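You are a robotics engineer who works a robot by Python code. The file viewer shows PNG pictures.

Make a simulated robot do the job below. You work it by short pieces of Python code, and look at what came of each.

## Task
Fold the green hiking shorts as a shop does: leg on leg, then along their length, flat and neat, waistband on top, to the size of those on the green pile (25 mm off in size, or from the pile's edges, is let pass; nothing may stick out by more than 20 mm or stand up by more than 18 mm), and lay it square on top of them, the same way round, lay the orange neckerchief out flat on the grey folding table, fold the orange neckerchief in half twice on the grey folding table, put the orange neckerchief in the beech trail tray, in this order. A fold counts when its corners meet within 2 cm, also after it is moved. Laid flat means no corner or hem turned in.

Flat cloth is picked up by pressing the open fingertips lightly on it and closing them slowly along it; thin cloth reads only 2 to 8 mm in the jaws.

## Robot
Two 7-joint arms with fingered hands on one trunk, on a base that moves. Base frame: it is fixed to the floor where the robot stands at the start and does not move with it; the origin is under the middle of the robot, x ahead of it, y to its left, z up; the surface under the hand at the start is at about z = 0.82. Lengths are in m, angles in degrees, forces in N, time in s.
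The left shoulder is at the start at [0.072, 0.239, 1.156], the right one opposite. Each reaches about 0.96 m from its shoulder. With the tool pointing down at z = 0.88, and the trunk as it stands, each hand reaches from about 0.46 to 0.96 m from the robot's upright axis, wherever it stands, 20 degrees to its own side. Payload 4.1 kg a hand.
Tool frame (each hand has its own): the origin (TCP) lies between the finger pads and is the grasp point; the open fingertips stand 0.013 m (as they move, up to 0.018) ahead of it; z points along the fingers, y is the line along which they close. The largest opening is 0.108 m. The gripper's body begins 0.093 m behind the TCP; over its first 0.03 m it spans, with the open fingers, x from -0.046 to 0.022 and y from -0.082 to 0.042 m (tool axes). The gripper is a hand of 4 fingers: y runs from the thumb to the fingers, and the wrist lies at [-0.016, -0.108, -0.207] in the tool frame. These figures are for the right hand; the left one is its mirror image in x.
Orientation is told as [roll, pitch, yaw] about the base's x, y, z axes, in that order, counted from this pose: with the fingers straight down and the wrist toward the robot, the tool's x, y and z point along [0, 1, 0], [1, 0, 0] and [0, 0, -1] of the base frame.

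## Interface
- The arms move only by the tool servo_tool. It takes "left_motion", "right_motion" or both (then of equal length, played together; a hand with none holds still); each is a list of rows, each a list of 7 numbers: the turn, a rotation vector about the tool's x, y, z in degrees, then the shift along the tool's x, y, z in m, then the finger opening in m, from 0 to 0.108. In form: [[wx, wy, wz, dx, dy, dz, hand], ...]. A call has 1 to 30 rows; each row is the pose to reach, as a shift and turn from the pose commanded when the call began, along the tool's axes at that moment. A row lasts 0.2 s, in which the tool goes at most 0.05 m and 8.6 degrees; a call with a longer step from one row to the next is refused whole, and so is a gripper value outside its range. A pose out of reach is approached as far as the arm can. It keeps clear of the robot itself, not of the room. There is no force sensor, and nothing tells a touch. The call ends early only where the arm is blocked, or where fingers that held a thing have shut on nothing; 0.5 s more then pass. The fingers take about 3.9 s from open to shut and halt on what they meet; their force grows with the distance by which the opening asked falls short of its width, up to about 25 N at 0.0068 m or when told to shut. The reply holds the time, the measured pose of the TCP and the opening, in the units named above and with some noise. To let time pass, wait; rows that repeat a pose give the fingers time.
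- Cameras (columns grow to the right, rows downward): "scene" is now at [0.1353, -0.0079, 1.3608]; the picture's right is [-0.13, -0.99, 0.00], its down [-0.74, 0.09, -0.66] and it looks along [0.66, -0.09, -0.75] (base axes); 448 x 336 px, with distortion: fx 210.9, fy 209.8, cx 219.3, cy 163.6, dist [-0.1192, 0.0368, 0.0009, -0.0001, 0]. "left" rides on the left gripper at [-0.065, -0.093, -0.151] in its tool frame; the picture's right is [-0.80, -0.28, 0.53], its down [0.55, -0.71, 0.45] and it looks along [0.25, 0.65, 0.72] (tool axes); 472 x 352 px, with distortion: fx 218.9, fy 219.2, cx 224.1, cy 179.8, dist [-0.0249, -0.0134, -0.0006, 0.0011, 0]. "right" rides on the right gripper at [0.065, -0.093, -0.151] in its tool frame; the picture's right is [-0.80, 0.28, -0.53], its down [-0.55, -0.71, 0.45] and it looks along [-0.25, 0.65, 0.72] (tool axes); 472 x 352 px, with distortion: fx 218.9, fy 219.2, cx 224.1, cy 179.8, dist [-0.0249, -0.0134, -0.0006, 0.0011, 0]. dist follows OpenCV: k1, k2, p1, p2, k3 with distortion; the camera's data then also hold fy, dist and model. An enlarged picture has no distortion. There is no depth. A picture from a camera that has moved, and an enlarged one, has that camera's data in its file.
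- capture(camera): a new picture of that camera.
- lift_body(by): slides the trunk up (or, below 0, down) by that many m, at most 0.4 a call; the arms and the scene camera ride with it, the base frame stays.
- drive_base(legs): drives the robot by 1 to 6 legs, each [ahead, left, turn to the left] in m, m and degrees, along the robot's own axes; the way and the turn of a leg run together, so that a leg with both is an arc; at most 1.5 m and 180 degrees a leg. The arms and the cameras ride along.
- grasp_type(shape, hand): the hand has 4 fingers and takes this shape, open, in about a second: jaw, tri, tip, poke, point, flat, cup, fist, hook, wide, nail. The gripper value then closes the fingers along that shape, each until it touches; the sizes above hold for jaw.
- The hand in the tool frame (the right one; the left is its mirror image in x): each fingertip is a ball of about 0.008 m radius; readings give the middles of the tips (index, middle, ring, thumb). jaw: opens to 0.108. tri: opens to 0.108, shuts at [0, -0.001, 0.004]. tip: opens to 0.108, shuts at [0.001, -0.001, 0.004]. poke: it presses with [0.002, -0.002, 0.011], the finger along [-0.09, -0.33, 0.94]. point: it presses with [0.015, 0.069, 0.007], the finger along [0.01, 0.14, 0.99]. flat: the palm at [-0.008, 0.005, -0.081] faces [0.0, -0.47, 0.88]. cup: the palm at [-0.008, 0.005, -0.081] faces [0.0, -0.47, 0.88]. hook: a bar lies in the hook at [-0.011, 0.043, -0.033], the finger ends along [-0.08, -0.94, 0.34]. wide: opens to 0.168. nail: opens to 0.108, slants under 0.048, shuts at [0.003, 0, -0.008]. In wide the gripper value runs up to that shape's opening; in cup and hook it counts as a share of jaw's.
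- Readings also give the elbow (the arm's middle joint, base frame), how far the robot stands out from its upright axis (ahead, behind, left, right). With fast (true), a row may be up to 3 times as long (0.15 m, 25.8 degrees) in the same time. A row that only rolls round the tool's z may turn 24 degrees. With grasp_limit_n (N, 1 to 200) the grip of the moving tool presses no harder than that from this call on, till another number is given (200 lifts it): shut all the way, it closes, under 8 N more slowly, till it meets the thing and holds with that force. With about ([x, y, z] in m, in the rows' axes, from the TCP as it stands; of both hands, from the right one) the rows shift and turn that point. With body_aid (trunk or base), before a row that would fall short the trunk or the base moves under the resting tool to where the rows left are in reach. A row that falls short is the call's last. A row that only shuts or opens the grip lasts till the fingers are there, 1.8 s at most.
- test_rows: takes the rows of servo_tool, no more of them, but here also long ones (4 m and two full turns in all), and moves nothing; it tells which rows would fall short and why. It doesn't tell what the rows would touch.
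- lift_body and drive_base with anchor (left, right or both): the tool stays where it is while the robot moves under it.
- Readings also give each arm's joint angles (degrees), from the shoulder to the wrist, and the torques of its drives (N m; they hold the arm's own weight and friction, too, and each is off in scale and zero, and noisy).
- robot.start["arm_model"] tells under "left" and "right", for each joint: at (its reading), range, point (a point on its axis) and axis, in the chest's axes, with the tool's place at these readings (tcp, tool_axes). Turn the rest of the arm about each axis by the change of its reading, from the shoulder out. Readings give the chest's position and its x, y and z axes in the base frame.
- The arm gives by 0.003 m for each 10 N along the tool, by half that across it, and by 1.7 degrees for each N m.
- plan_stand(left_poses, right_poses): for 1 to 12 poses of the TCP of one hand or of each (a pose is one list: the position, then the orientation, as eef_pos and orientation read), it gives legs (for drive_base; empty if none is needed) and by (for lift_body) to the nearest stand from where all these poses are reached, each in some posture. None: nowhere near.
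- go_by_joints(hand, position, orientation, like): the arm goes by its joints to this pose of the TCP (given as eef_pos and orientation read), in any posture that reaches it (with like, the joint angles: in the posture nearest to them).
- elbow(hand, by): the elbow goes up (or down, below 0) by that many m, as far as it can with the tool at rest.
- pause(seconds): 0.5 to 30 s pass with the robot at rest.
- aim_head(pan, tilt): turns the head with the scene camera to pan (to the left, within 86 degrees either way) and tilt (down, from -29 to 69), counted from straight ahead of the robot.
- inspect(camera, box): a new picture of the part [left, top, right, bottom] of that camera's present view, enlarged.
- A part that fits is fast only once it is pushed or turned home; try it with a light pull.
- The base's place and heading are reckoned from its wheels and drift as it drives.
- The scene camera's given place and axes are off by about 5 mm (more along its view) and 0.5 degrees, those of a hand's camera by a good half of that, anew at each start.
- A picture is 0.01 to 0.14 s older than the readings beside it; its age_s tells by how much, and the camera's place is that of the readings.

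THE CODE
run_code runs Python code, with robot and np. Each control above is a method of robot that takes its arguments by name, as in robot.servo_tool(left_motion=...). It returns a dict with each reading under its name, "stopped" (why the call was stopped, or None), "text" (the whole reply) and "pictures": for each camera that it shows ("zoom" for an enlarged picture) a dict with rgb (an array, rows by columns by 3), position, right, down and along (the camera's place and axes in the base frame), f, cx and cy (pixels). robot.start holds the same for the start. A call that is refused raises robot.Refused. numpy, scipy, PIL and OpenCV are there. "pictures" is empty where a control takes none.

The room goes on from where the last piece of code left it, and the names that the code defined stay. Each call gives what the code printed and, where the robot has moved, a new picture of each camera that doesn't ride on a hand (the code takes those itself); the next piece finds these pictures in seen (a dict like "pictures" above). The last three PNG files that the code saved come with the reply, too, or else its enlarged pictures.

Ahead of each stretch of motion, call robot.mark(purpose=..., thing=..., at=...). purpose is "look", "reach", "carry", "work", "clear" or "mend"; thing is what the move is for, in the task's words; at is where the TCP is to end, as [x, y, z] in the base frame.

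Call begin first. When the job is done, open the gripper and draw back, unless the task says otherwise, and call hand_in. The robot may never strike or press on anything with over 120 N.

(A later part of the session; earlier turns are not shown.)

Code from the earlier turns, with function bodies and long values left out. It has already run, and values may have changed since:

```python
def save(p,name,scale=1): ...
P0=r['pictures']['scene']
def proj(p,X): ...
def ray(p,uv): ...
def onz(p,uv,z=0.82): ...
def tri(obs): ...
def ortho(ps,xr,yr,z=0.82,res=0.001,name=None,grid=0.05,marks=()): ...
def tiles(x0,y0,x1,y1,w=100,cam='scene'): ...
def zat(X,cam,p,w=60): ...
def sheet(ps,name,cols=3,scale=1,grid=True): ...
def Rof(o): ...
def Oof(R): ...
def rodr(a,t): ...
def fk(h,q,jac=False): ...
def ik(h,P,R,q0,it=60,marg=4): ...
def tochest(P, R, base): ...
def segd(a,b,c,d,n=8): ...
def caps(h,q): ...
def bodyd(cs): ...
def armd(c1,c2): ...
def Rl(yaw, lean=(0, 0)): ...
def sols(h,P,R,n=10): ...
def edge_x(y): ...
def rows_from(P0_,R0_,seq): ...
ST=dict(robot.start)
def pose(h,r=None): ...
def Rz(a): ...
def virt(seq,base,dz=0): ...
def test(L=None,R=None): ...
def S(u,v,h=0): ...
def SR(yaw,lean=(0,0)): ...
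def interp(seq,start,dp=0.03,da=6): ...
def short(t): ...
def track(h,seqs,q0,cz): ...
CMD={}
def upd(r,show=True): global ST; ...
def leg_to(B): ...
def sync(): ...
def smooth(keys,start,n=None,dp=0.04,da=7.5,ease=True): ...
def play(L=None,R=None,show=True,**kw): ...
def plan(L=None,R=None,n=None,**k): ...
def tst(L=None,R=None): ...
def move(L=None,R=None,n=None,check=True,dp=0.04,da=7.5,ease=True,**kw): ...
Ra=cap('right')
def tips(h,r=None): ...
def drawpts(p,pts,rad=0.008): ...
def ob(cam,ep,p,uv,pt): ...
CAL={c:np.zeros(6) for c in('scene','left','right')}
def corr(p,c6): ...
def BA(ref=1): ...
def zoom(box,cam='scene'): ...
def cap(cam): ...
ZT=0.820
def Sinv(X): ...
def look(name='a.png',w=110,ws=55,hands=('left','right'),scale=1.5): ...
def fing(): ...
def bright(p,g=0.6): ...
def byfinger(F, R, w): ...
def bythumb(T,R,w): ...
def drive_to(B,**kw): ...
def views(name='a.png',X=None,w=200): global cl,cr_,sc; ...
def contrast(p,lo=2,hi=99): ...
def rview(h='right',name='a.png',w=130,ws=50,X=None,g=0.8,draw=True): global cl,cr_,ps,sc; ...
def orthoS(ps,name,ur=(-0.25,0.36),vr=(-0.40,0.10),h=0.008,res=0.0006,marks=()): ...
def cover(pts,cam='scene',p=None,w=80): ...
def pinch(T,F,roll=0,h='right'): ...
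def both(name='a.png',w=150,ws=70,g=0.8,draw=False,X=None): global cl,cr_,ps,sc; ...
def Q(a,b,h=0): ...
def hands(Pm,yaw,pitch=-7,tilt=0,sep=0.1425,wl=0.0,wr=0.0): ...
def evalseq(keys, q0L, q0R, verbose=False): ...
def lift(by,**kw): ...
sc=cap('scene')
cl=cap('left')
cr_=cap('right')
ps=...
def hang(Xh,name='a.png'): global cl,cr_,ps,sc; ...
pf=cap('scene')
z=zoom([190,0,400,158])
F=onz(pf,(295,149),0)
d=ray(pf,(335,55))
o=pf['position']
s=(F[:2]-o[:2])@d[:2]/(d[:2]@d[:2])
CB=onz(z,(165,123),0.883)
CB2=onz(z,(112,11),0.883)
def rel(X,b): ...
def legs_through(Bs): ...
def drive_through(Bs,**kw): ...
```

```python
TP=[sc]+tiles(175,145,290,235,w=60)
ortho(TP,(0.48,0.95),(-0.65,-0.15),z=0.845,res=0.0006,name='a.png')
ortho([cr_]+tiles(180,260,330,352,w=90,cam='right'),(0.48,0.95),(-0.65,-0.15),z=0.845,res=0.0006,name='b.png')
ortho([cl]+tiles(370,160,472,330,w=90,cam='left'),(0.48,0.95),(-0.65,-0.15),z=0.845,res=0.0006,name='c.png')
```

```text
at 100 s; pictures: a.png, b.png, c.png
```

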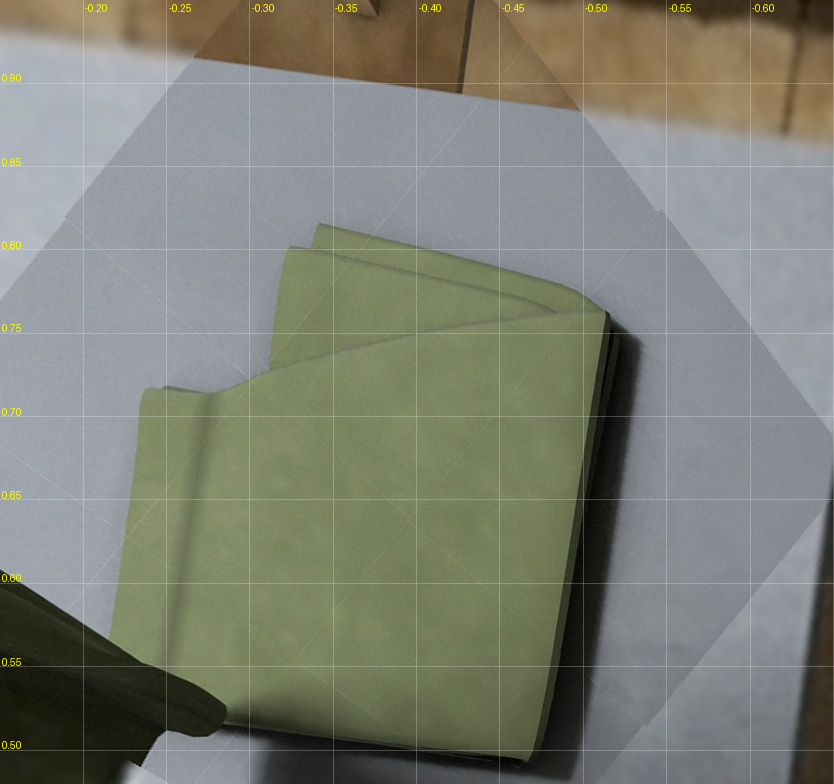

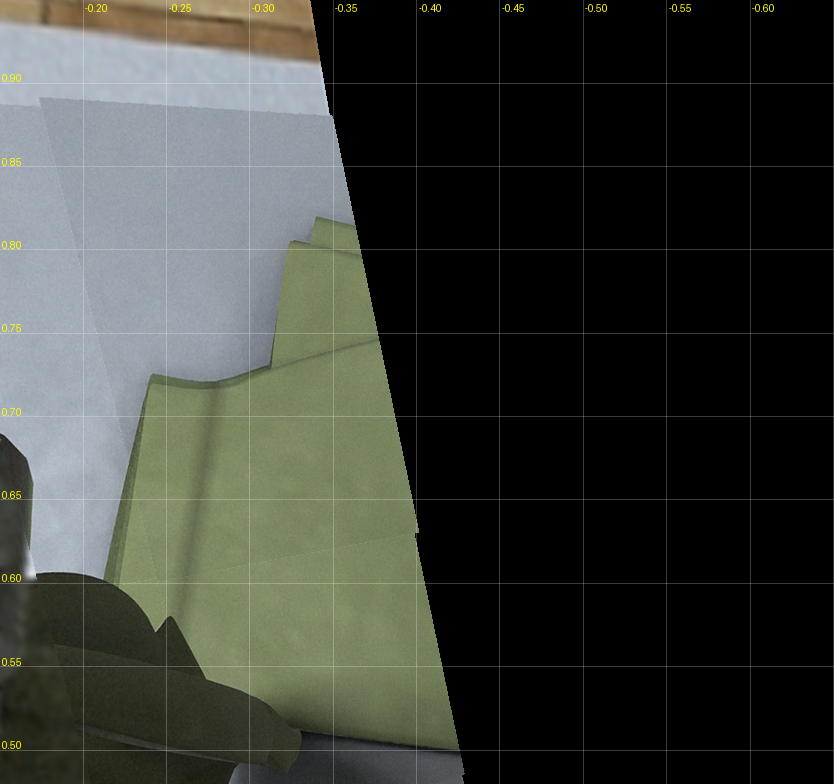

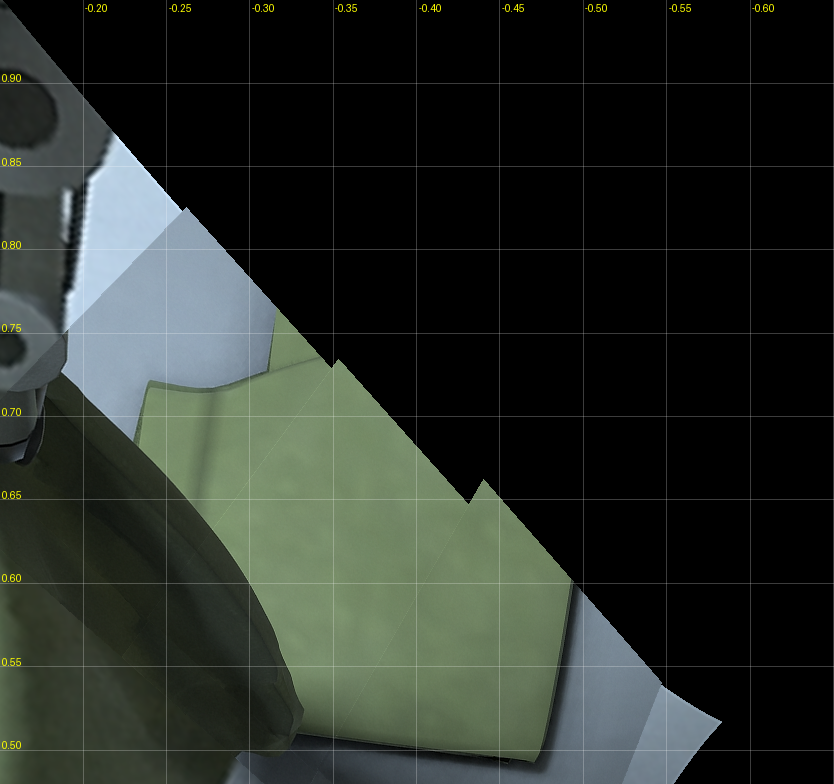

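```python
QO=np.array([0.525,-0.210,0.845]); QA=-8.0
def Qinv(X):
    d=Rz(-QA)@(np.array(X)-QO); return np.array([-d[1],d[0],d[2]])
LG=0.42; BM=0.0995
def lay(ah,ac,psi,theta=90,dh=0,pitch=-7,db=0,short_=0):
    p=np.array([ah+LG,BM+db]); o=np.array([ac,0.15]); ps_=np.radians(psi)
    n=np.array([np.cos(ps_),-np.sin(ps_)]); e=np.array([np.sin(ps_),np.cos(ps_)])
    d=(p-o)@n-short_; t=(p-o)@e; th=np.radians(theta); q=o+t*e+d*np.cos(th)*n
    return hands(Q(q[0],q[1],d*np.sin(th)+0.012+dh),QA+90-psi,pitch,-psi)
def mv(ks,**k): return move([x[0] for x in ks],[x[1] for x in ks],**k)
def tk(ks): 
    a,b=plan([x[0] for x in ks],[x[1] for x in ks]); return tst(a,b)
K0=lay(0.04,0.01,10.5,dh=0.02)
print(Qinv(K0[0][0]),Qinv(K0[1][0]),Qinv(CMD['left'][0]),Qinv(CMD['right'][0]))
rest=[lay(0.06,0.08,10),lay(0.08,0.17,5),lay(0.08,0.28,0),lay(0.08,0.27,0,135,pitch=-15),hands(Q(0.045,BM,0.025),QA+90,-28)]
print(tk([K0]+rest))
r=mv([K0],n=14)
hang(Q(0.05,0.15,0.04))
```

```text
[0.0031 0.1129 0.4967] [0.0287 0.2507 0.4707] [ 0.0789 -0.1658  0.5236] [ 0.0741 -0.0265  0.4979]
every row is in reach
t 103.6 stopped None base [0.2146, -0.8877, 65.0] chest [0.2191, -0.8799, 1.2639]
  left [0.6391, -0.2274, 1.3418] [-1.4, 6.8, 73.0] w 0.0116 q [119.6, 4.4, -79.9, 23.5, 89.6, -85.7, 52.2]
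  right [0.7691, -0.2733, 1.3156] [22.6, 7.0, 73.1] w 0.0116 q [95.0, 57.2, -61.6, 67.3, 100.7, -75.6, 34.1]
  err left [0.0027 0.0014 0.0001] [ 0.1 -0.   0.2]
  err right [-0.0002 -0.     -0.0001] [-0.1  0.1  0.3]
["left joints allow a turn about the tool's z of: [50.0, 0.0]", "right joints allow a turn about the tool's z of: [30.0, -50.0]"]
at 107 s; pictures: scene, a.png
```

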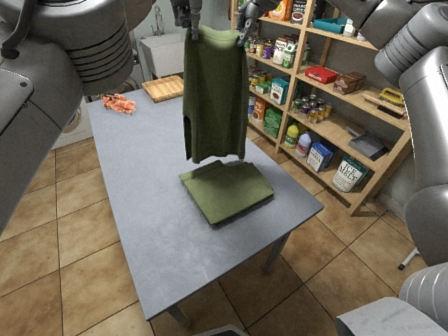

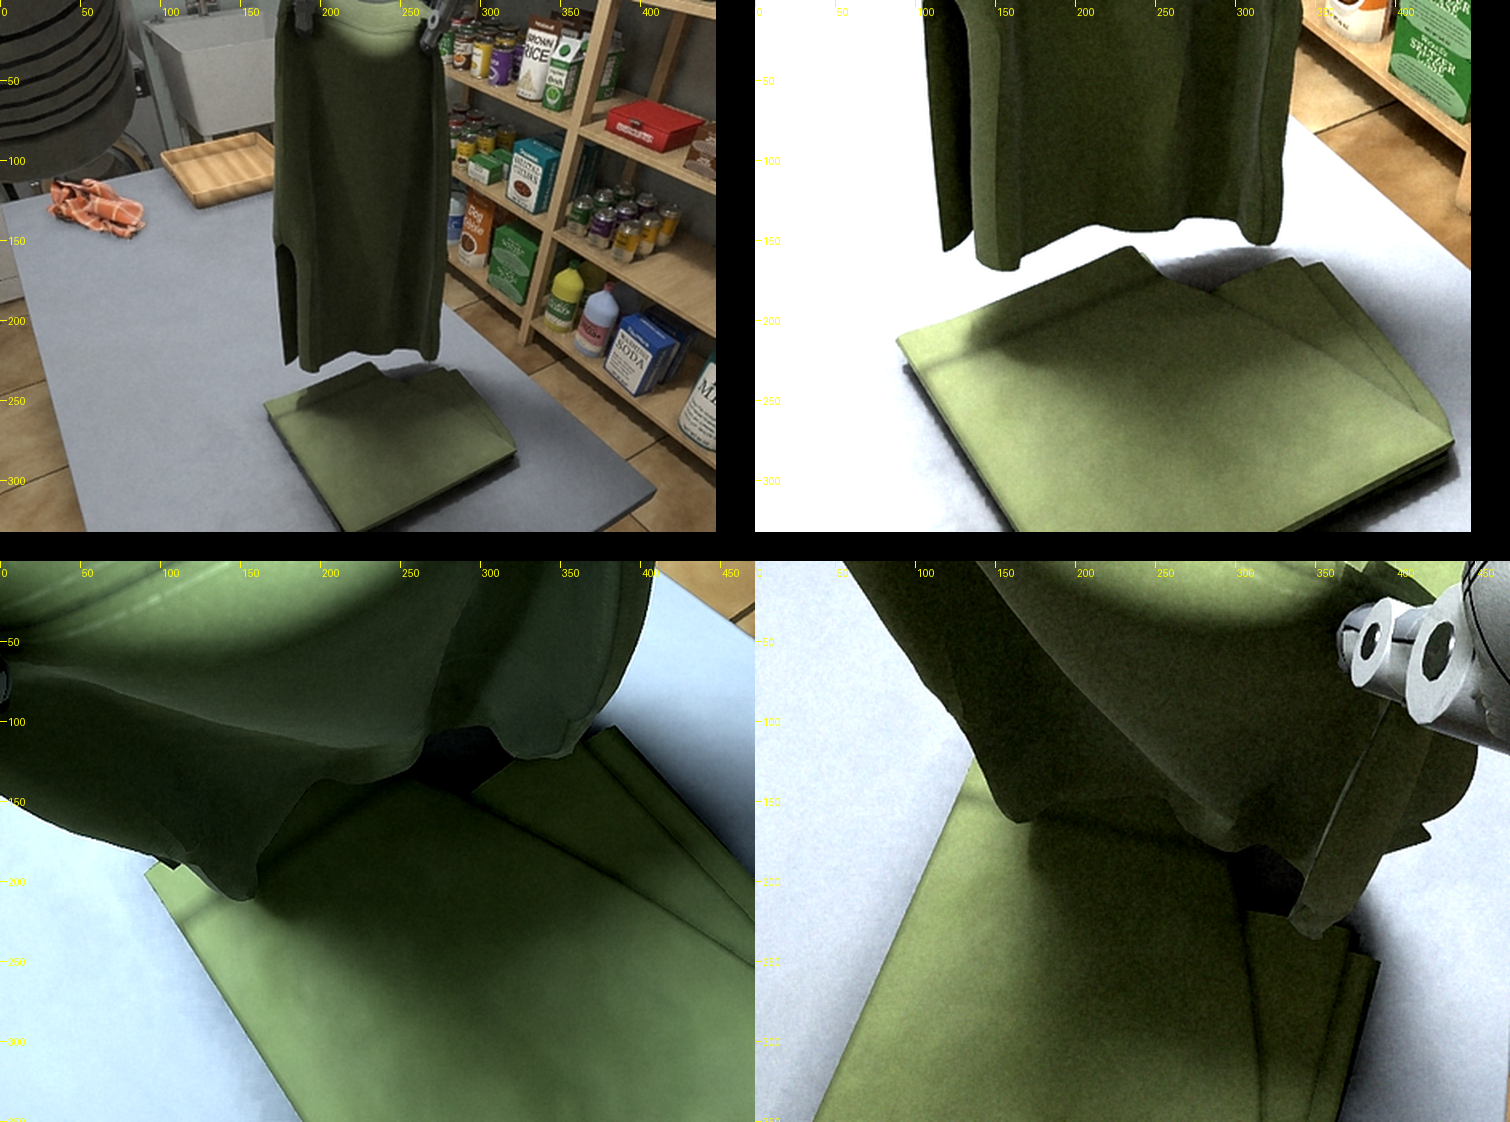

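```python
for n,o in (('low inseam',[(ps[1],(118,157)),(ps[2],(110,193))]),('up inseam',[(ps[1],(154,169)),(ps[2],(152,212)),(ps[3],(165,164))]),('up side',[(ps[1],(318,153)),(ps[2],(340,123)),(ps[3],(350,235))]),('mid',[(ps[1],(240,145)),(ps[2],(230,139)),(ps[3],(295,182))]),('pile corner',[(ps[1],(88,212)),(ps[2],(90,197))])):
    X,e=tri(o); print(n,Qinv(X),e)
print([Qinv(onz(ps[3],(422,174),0.845+h)) for h in (0.02,0.03)])
```

```text
low inseam [0.0166 0.0419 0.0809] [array([1.3, 0.2]), array([-1.4, -0. ])]
up inseam [0.0519 0.0692 0.0772] [array([3.9, 1.4]), array([ 1.4, -1.4]), array([-4.5, -3.8])]
up side [0.0791 0.265  0.0284] [array([4.8, 0.3]), array([-0.4, -0.3]), array([-3.4, -4.1])]
mid [0.039  0.1847 0.045 ] [array([5.8, 2. ]), array([ 9.9, -5.4]), array([-13.4,  -9.2])]
pile corner [-0.0012  0.0025  0.0009] [array([0.4, 0.1]), array([-0.4, -0. ])]
[array([0.0099, 0.3382, 0.02  ]), array([0.0113, 0.3366, 0.03  ])]
at 107 s; pictures: none, as the robot has not moved
```

```python
robot.mark(purpose='work',thing='green hiking shorts',at=list(Q(0.045,BM,0.025)))
ks=[lay(0.045,0.022,10.5,db=-0.006),lay(0.065,0.075,10,db=-0.008),lay(0.075,0.14,8,db=-0.008)]
r=mv(ks,n=12)
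hang(Q(0.10,0.15,0.02))
```

```text
t 110.4 stopped None base [0.2146, -0.8877, 65.0] chest [0.2185, -0.8807, 1.2648]
  left [0.5775, -0.3475, 1.2269] [-3.8, 6.7, 74.8] w 0.0116 q [111.7, 30.3, -82.9, 96.5, 82.7, -83.0, 101.9]
  right [0.7128, -0.3868, 1.2067] [19.9, 6.8, 74.9] w 0.0116 q [81.0, 76.2, -62.8, 109.6, 93.6, -62.3, 52.2]
  err left [-0.0005  0.0002  0.0003] [ 0.3  0.1 -0.2]
  err right [-0.0009 -0.0002 -0.0001] [ 0.1 -0.2 -0.1]
["left joints allow a turn about the tool's z of: [150.0, -70.0]", "right joints allow a turn about the tool's z of: [50.0, -120.0]"]
at 111 s; pictures: scene, a.png
```

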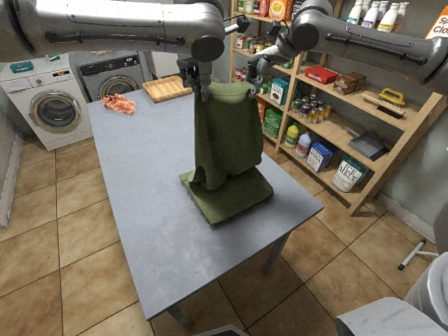

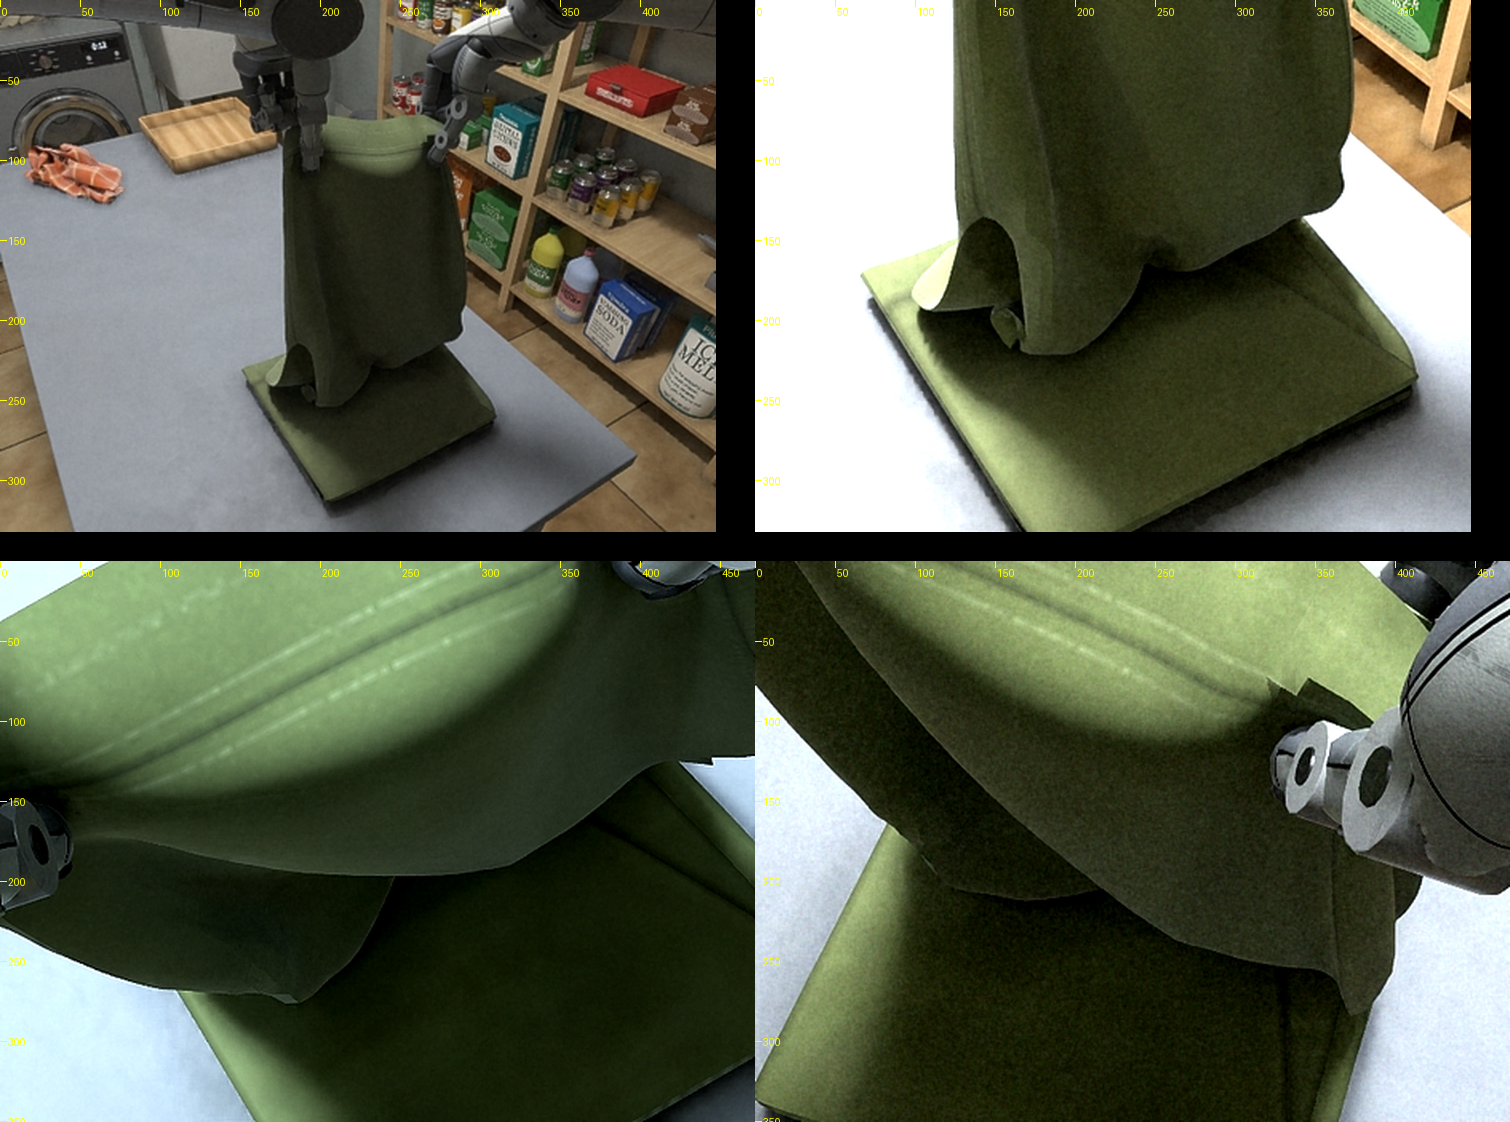

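```python
pz=[bright(zat(Q(0.11,0.05,0.035),'scene',sc,45),0.8),bright(zat(Q(0.14,0.25,0.035),'scene',sc,50),0.7),bright(zat(Q(0.13,0.05,0.03),'left',cl,80),0.6),bright(zat(Q(0.15,0.27,0.03),'right',cr_,90),0.6)]
sheet(pz,'a.png',2,1.6)
```

```text
at 111 s; pictures: a.png
```

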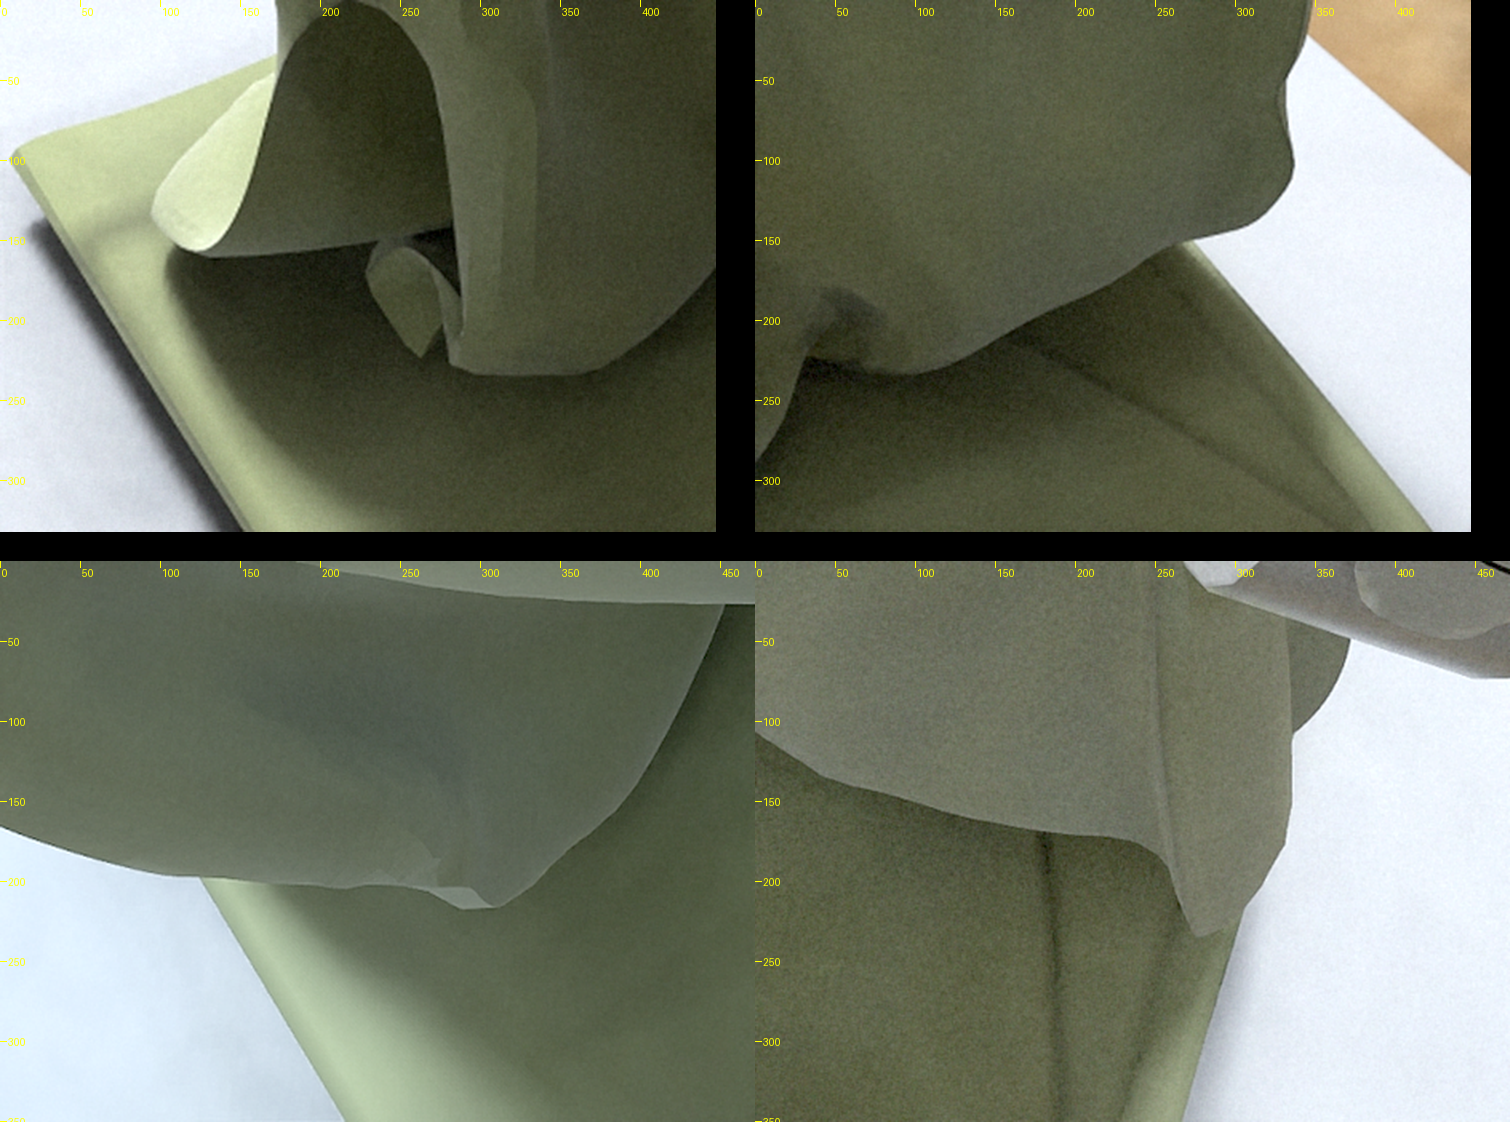

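```python
DB=-0.008
up=[lay(0.06,0.06,10,db=DB),lay(0.03,0.0,10.5,dh=0.012,pitch=3,db=DB),lay(-0.055,-0.085,10.5,dh=0.008,pitch=20,db=DB)]
dn=[lay(-0.065,-0.07,10.5,pitch=18,db=DB),lay(-0.057,-0.035,10.5,pitch=14,db=DB),lay(-0.007,0.03,10,pitch=8,db=DB),lay(0.03,0.09,9,pitch=5,db=DB),lay(0.068,0.15,7,pitch=3,db=DB)]
print(tk(up+dn))
robot.mark(purpose='mend',thing='green hiking shorts',at=list(Q(0.15,BM,0.35)))
r=mv(up,n=12)
if r: hang(Q(-0.03,0.15,0.03))
```

```text
every row is in reach
t 114.9 stopped None base [0.2146, -0.8877, 65.0] chest [0.2189, -0.8794, 1.2641]
  left [0.642, -0.1312, 1.3304] [-0.8, -19.7, 67.8] w 0.0116 q [112.7, 21.2, -90.4, 57.5, 65.2, -63.1, 73.7]
  right [0.7745, -0.1754, 1.3055] [23.2, -19.8, 67.9] w 0.0116 q [87.5, 55.9, -63.8, 75.7, 76.2, -44.3, 46.8]
  err left [-0.0002  0.001  -0.0007] [0.1 0.  0.1]
  err right [-0.0005  0.0013  0.0004] [ 0.2 -0.   0.2]
["left joints allow a turn about the tool's z of: [60.0, -30.0]", "right joints allow a turn about the tool's z of: [50.0, -50.0]"]
at 117 s; pictures: scene, a.png
```

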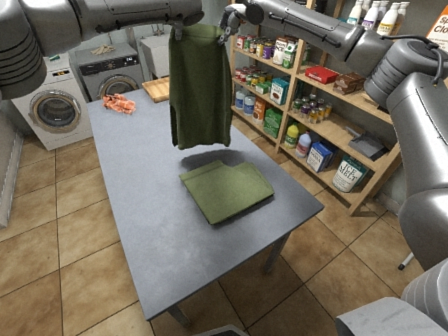

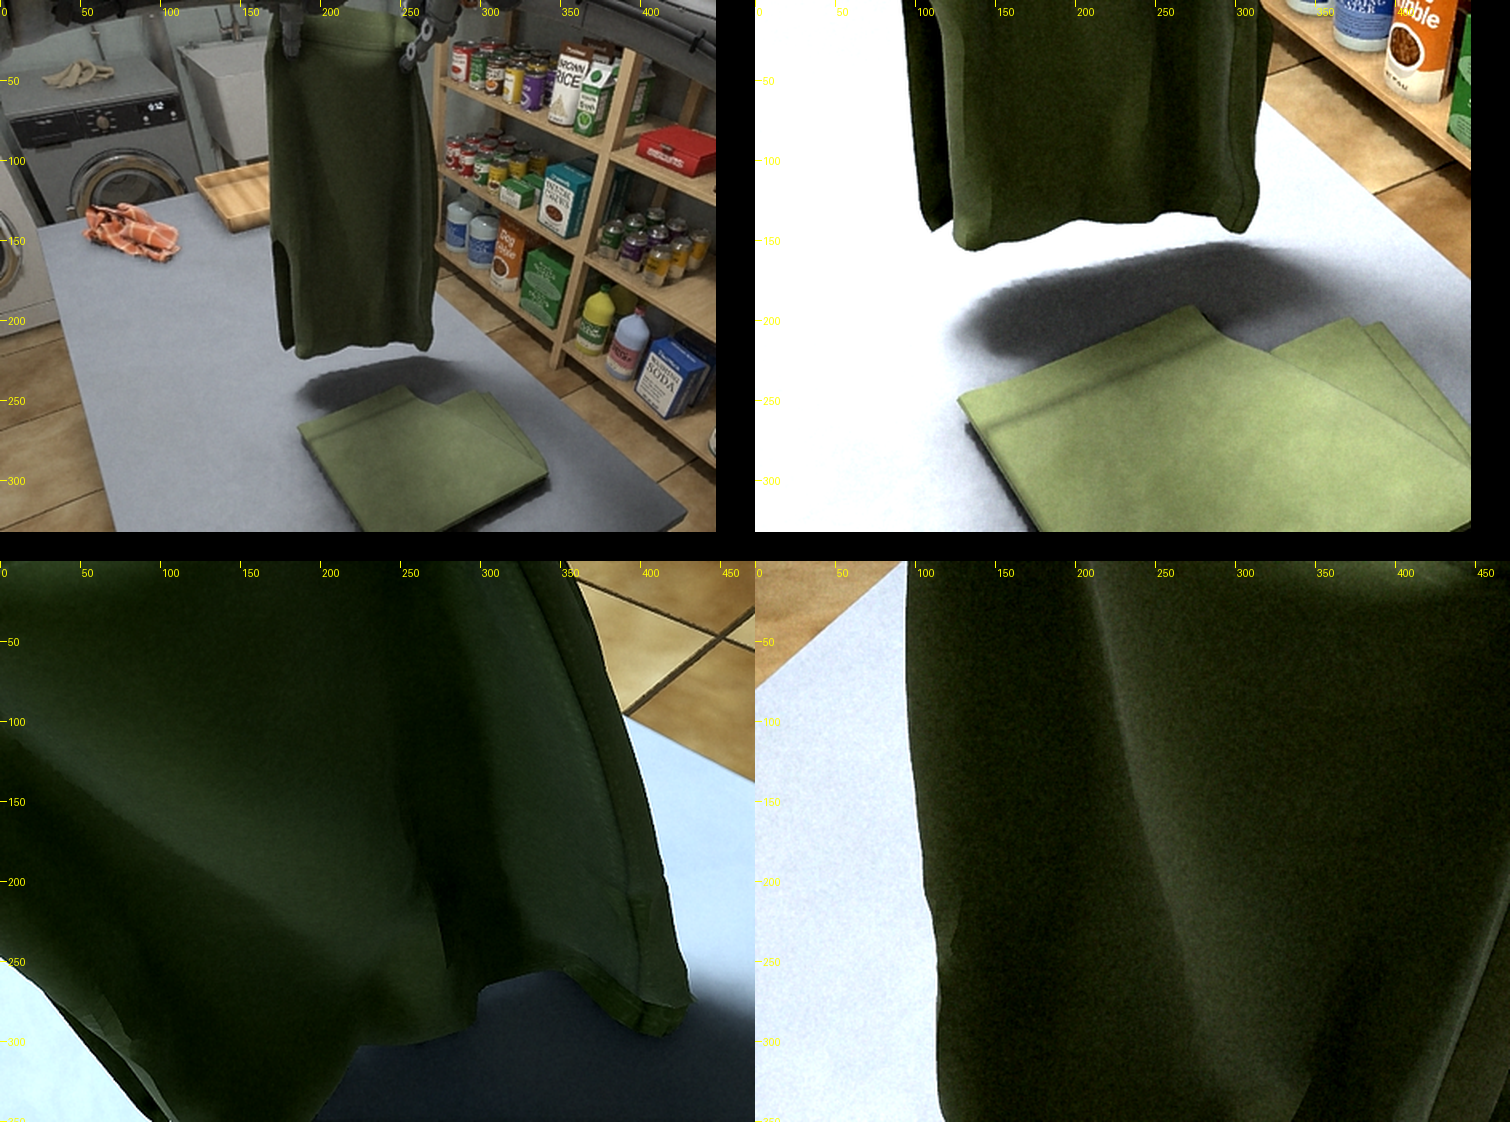

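```python
def layl(ac,l,psi,pitch): return lay(ac-l,ac,psi,pitch=pitch,db=DB)
dn=[layl(-0.125,-0.018,10,24),layl(-0.09,0.006,9.5,22),layl(-0.05,0.036,9,18),layl(-0.005,0.052,9,14),layl(0.06,0.062,8,10),layl(0.105,0.068,7.5,8)]
print(tk(dn))
r=mv(dn,n=20)
if r:
    hang(Q(0.08,0.15,0.02),'b.png')
    pz=[bright(zat(Q(0.06,0.05,0.025),'scene',sc,50),0.8),bright(zat(Q(0.09,0.25,0.025),'scene',sc,55),0.7),bright(cl,0.6),bright(cr_,0.6)]
    sheet(pz,'a.png',2,1.6)
```

```text
every row is in reach
t 121.8 stopped None base [0.2146, -0.8877, 65.0] chest [0.2187, -0.8808, 1.2653]
  left [0.5782, -0.3126, 1.2225] [-4.4, -7.9, 73.7] w 0.0109 q [110.2, 32.2, -87.9, 102.8, 65.1, -81.3, 108.2]
  right [0.7149, -0.3498, 1.2042] [19.6, -8.0, 73.4] w 0.0096 q [75.8, 76.5, -63.5, 114.4, 73.7, -49.1, 61.2]
  err left [-0.001   0.0002 -0.0004] [-0.   0.   0.3]
  err right [-0.0005  0.0007 -0.0001] [ 0.1  0.  -0. ]
["left joints allow a turn about the tool's z of: [160.0, -90.0]", "right joints allow a turn about the tool's z of: [60.0, -140.0]"]
at 122 s; pictures: scene, b.png, a.png
```

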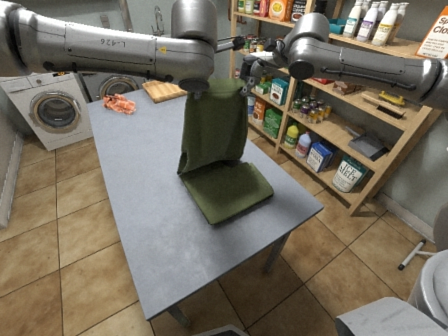

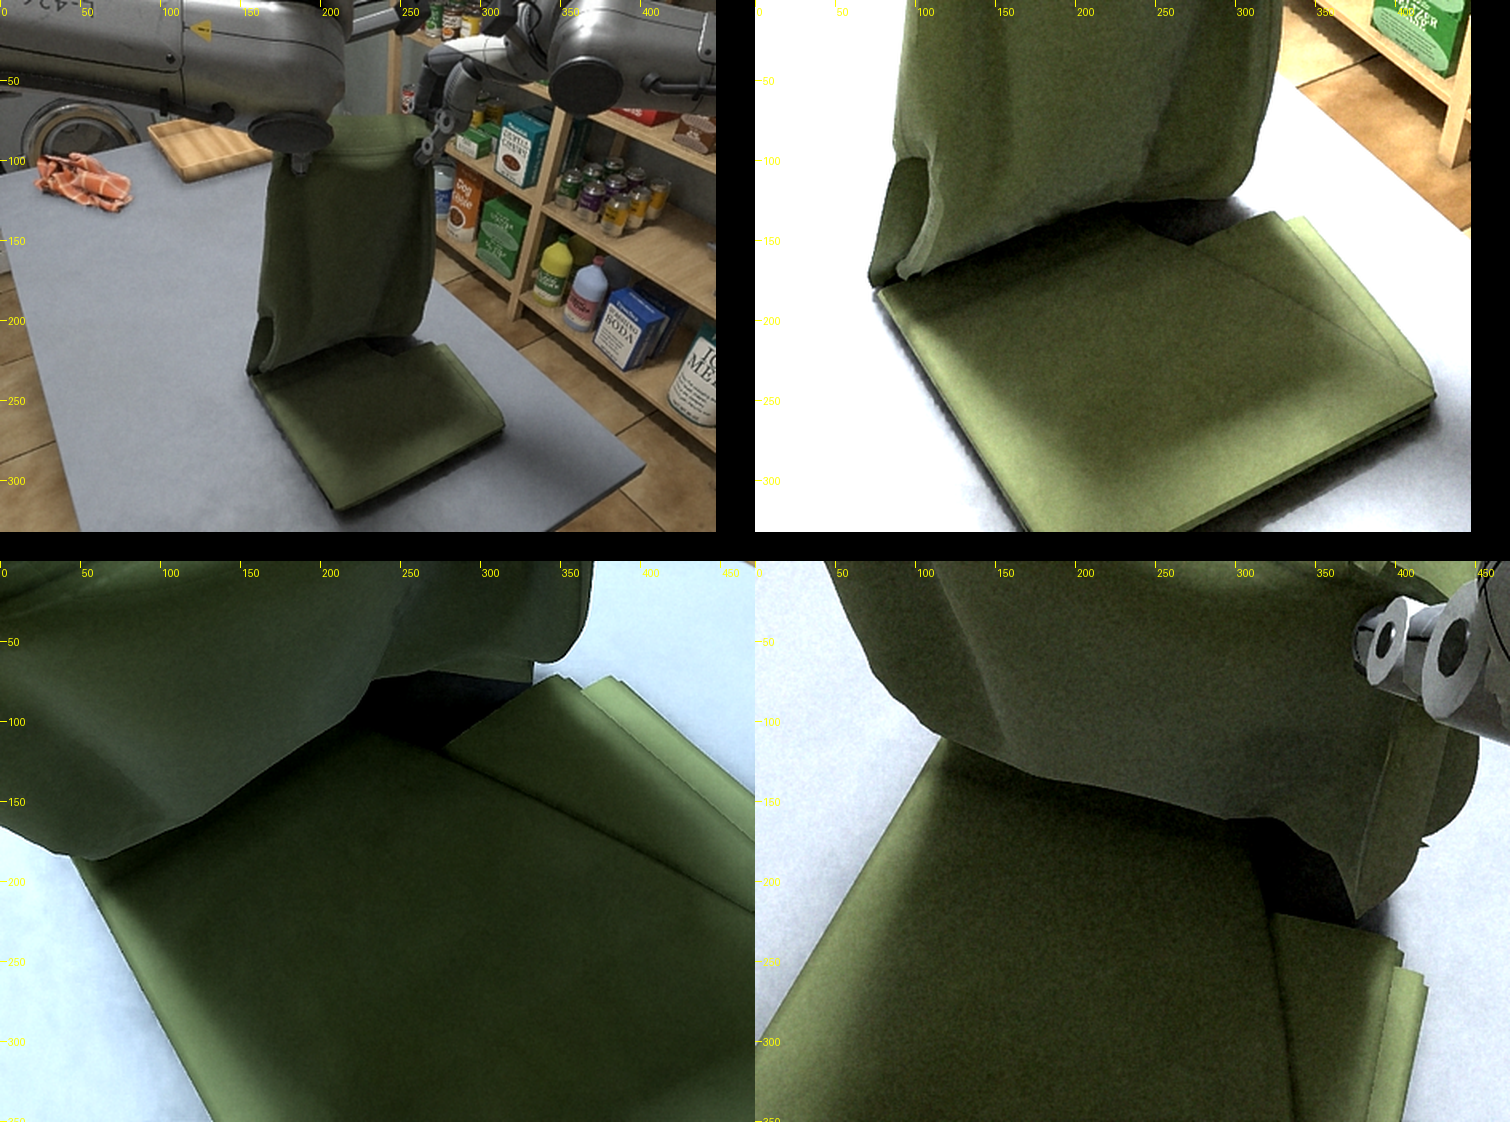

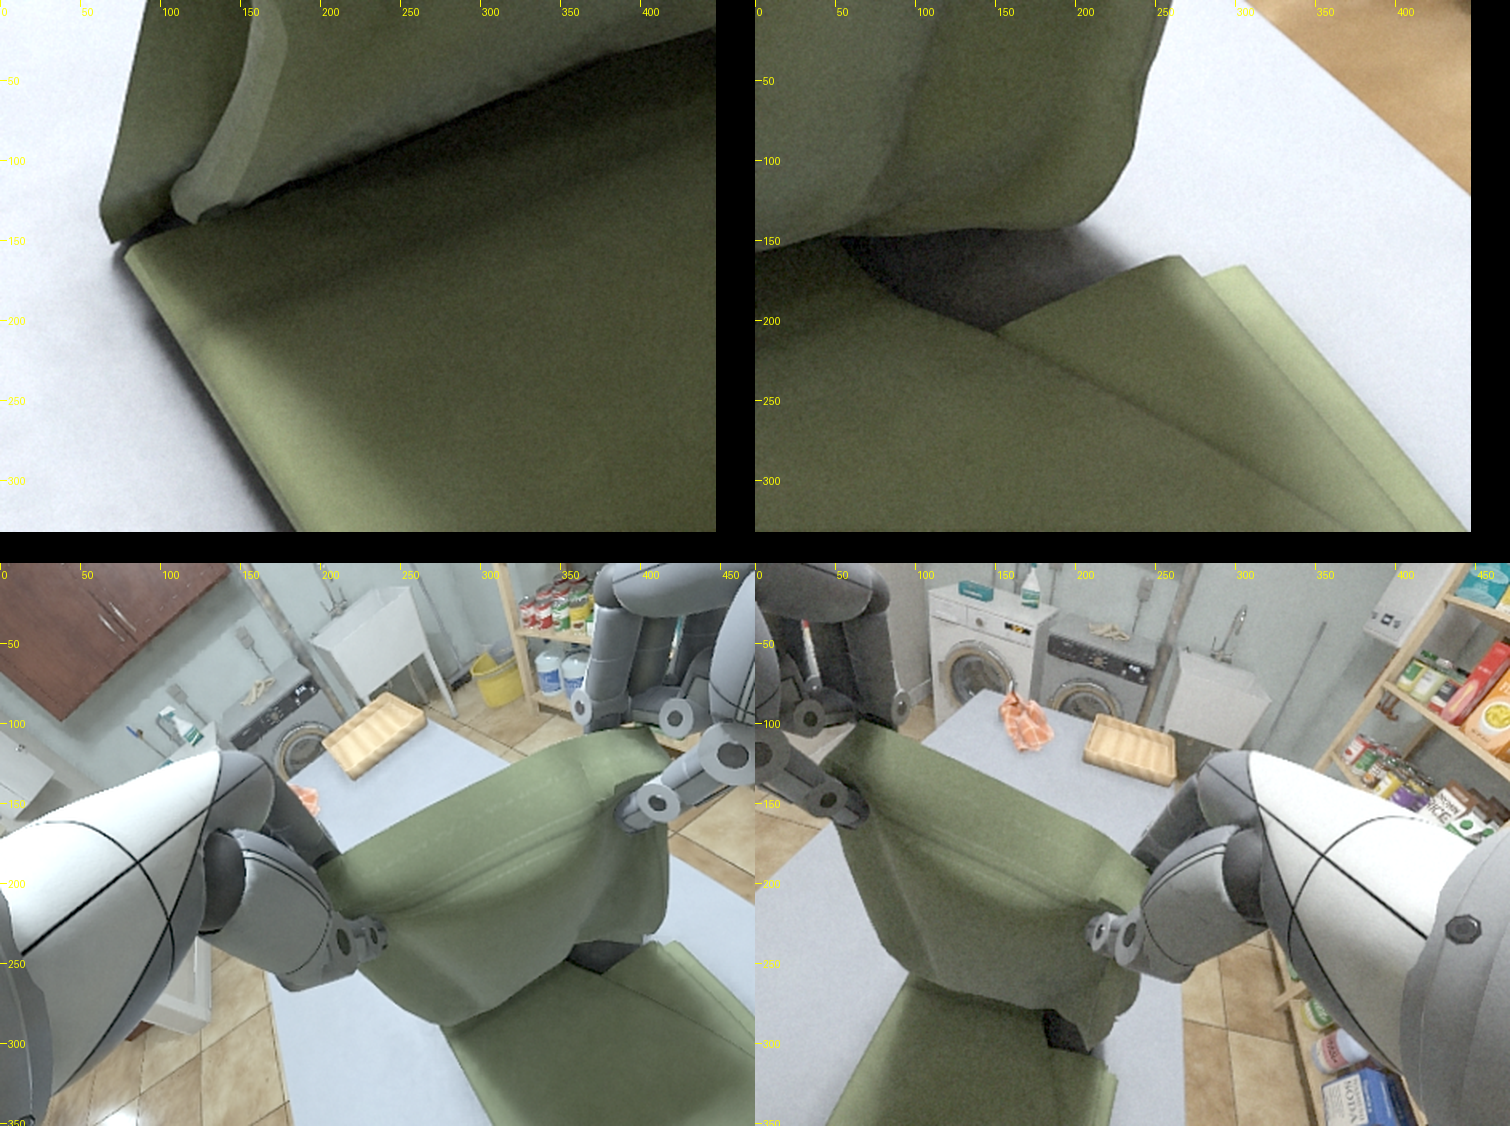

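```python
def ona(p,uv,a):
    o=Qinv(p['position']); d=Qinv(p['position']+ray(p,uv))-o; return o+d*(a-o[0])/d[0]
print([ona(pz[0],(70,152),a) for a in(-0.01,-0.02,-0.03)],[ona(pz[0],(120,139),a) for a in(-0.005,-0.015)])
DB=0.008
r=mv([layl(0.15,0.064,6,6),layl(0.185,0.074,5,4)],n=8)
def side():
    global pz
    hang(Q(0.10,0.15,0.02),'b.png')
    pz=[bright(zat(Q(0.09,0.05,0.025),'scene',sc,50),0.8),bright(zat(Q(0.13,0.27,0.025),'scene',sc,55),0.7),bright(zat(Q(0.11,0.05,0.02),'left',cl,130),0.6),bright(zat(Q(0.13,0.27,0.02),'right',cr_,130),0.6)]
    sheet(pz,'a.png',2,1.6)
side()
```

```text
[array([-0.01  ,  0.0007, -0.0018]), array([-0.02  ,  0.0033, -0.0125]), array([-0.03  ,  0.0059, -0.0233])] [array([-0.005 ,  0.0237, -0.0011]), array([-0.015 ,  0.0268, -0.0119])]
t 124.6 stopped None base [0.2146, -0.8877, 65.0] chest [0.2185, -0.8813, 1.2654]
  left [0.5656, -0.3952, 1.2113] [-6.9, -4.2, 76.7] w 0.0109 q [111.4, 30.9, -84.6, 112.9, 69.5, -87.4, 121.2]
  right [0.7041, -0.427, 1.1989] [17.2, -4.0, 76.5] w 0.0096 q [74.3, 85.7, -61.7, 125.0, 80.0, -51.2, 58.6]
  err left [-0.0012  0.0002 -0.0003] [0.2 0.  0.1]
  err right [-0.001   0.0003 -0.0003] [ 0.1  0.2 -0.1]
["left joints allow a turn about the tool's z of: [260.0, -80.0]", "right joints allow a turn about the tool's z of: [60.0, -200.0]"]
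at 126 s; pictures: scene, b.png, a.png
```

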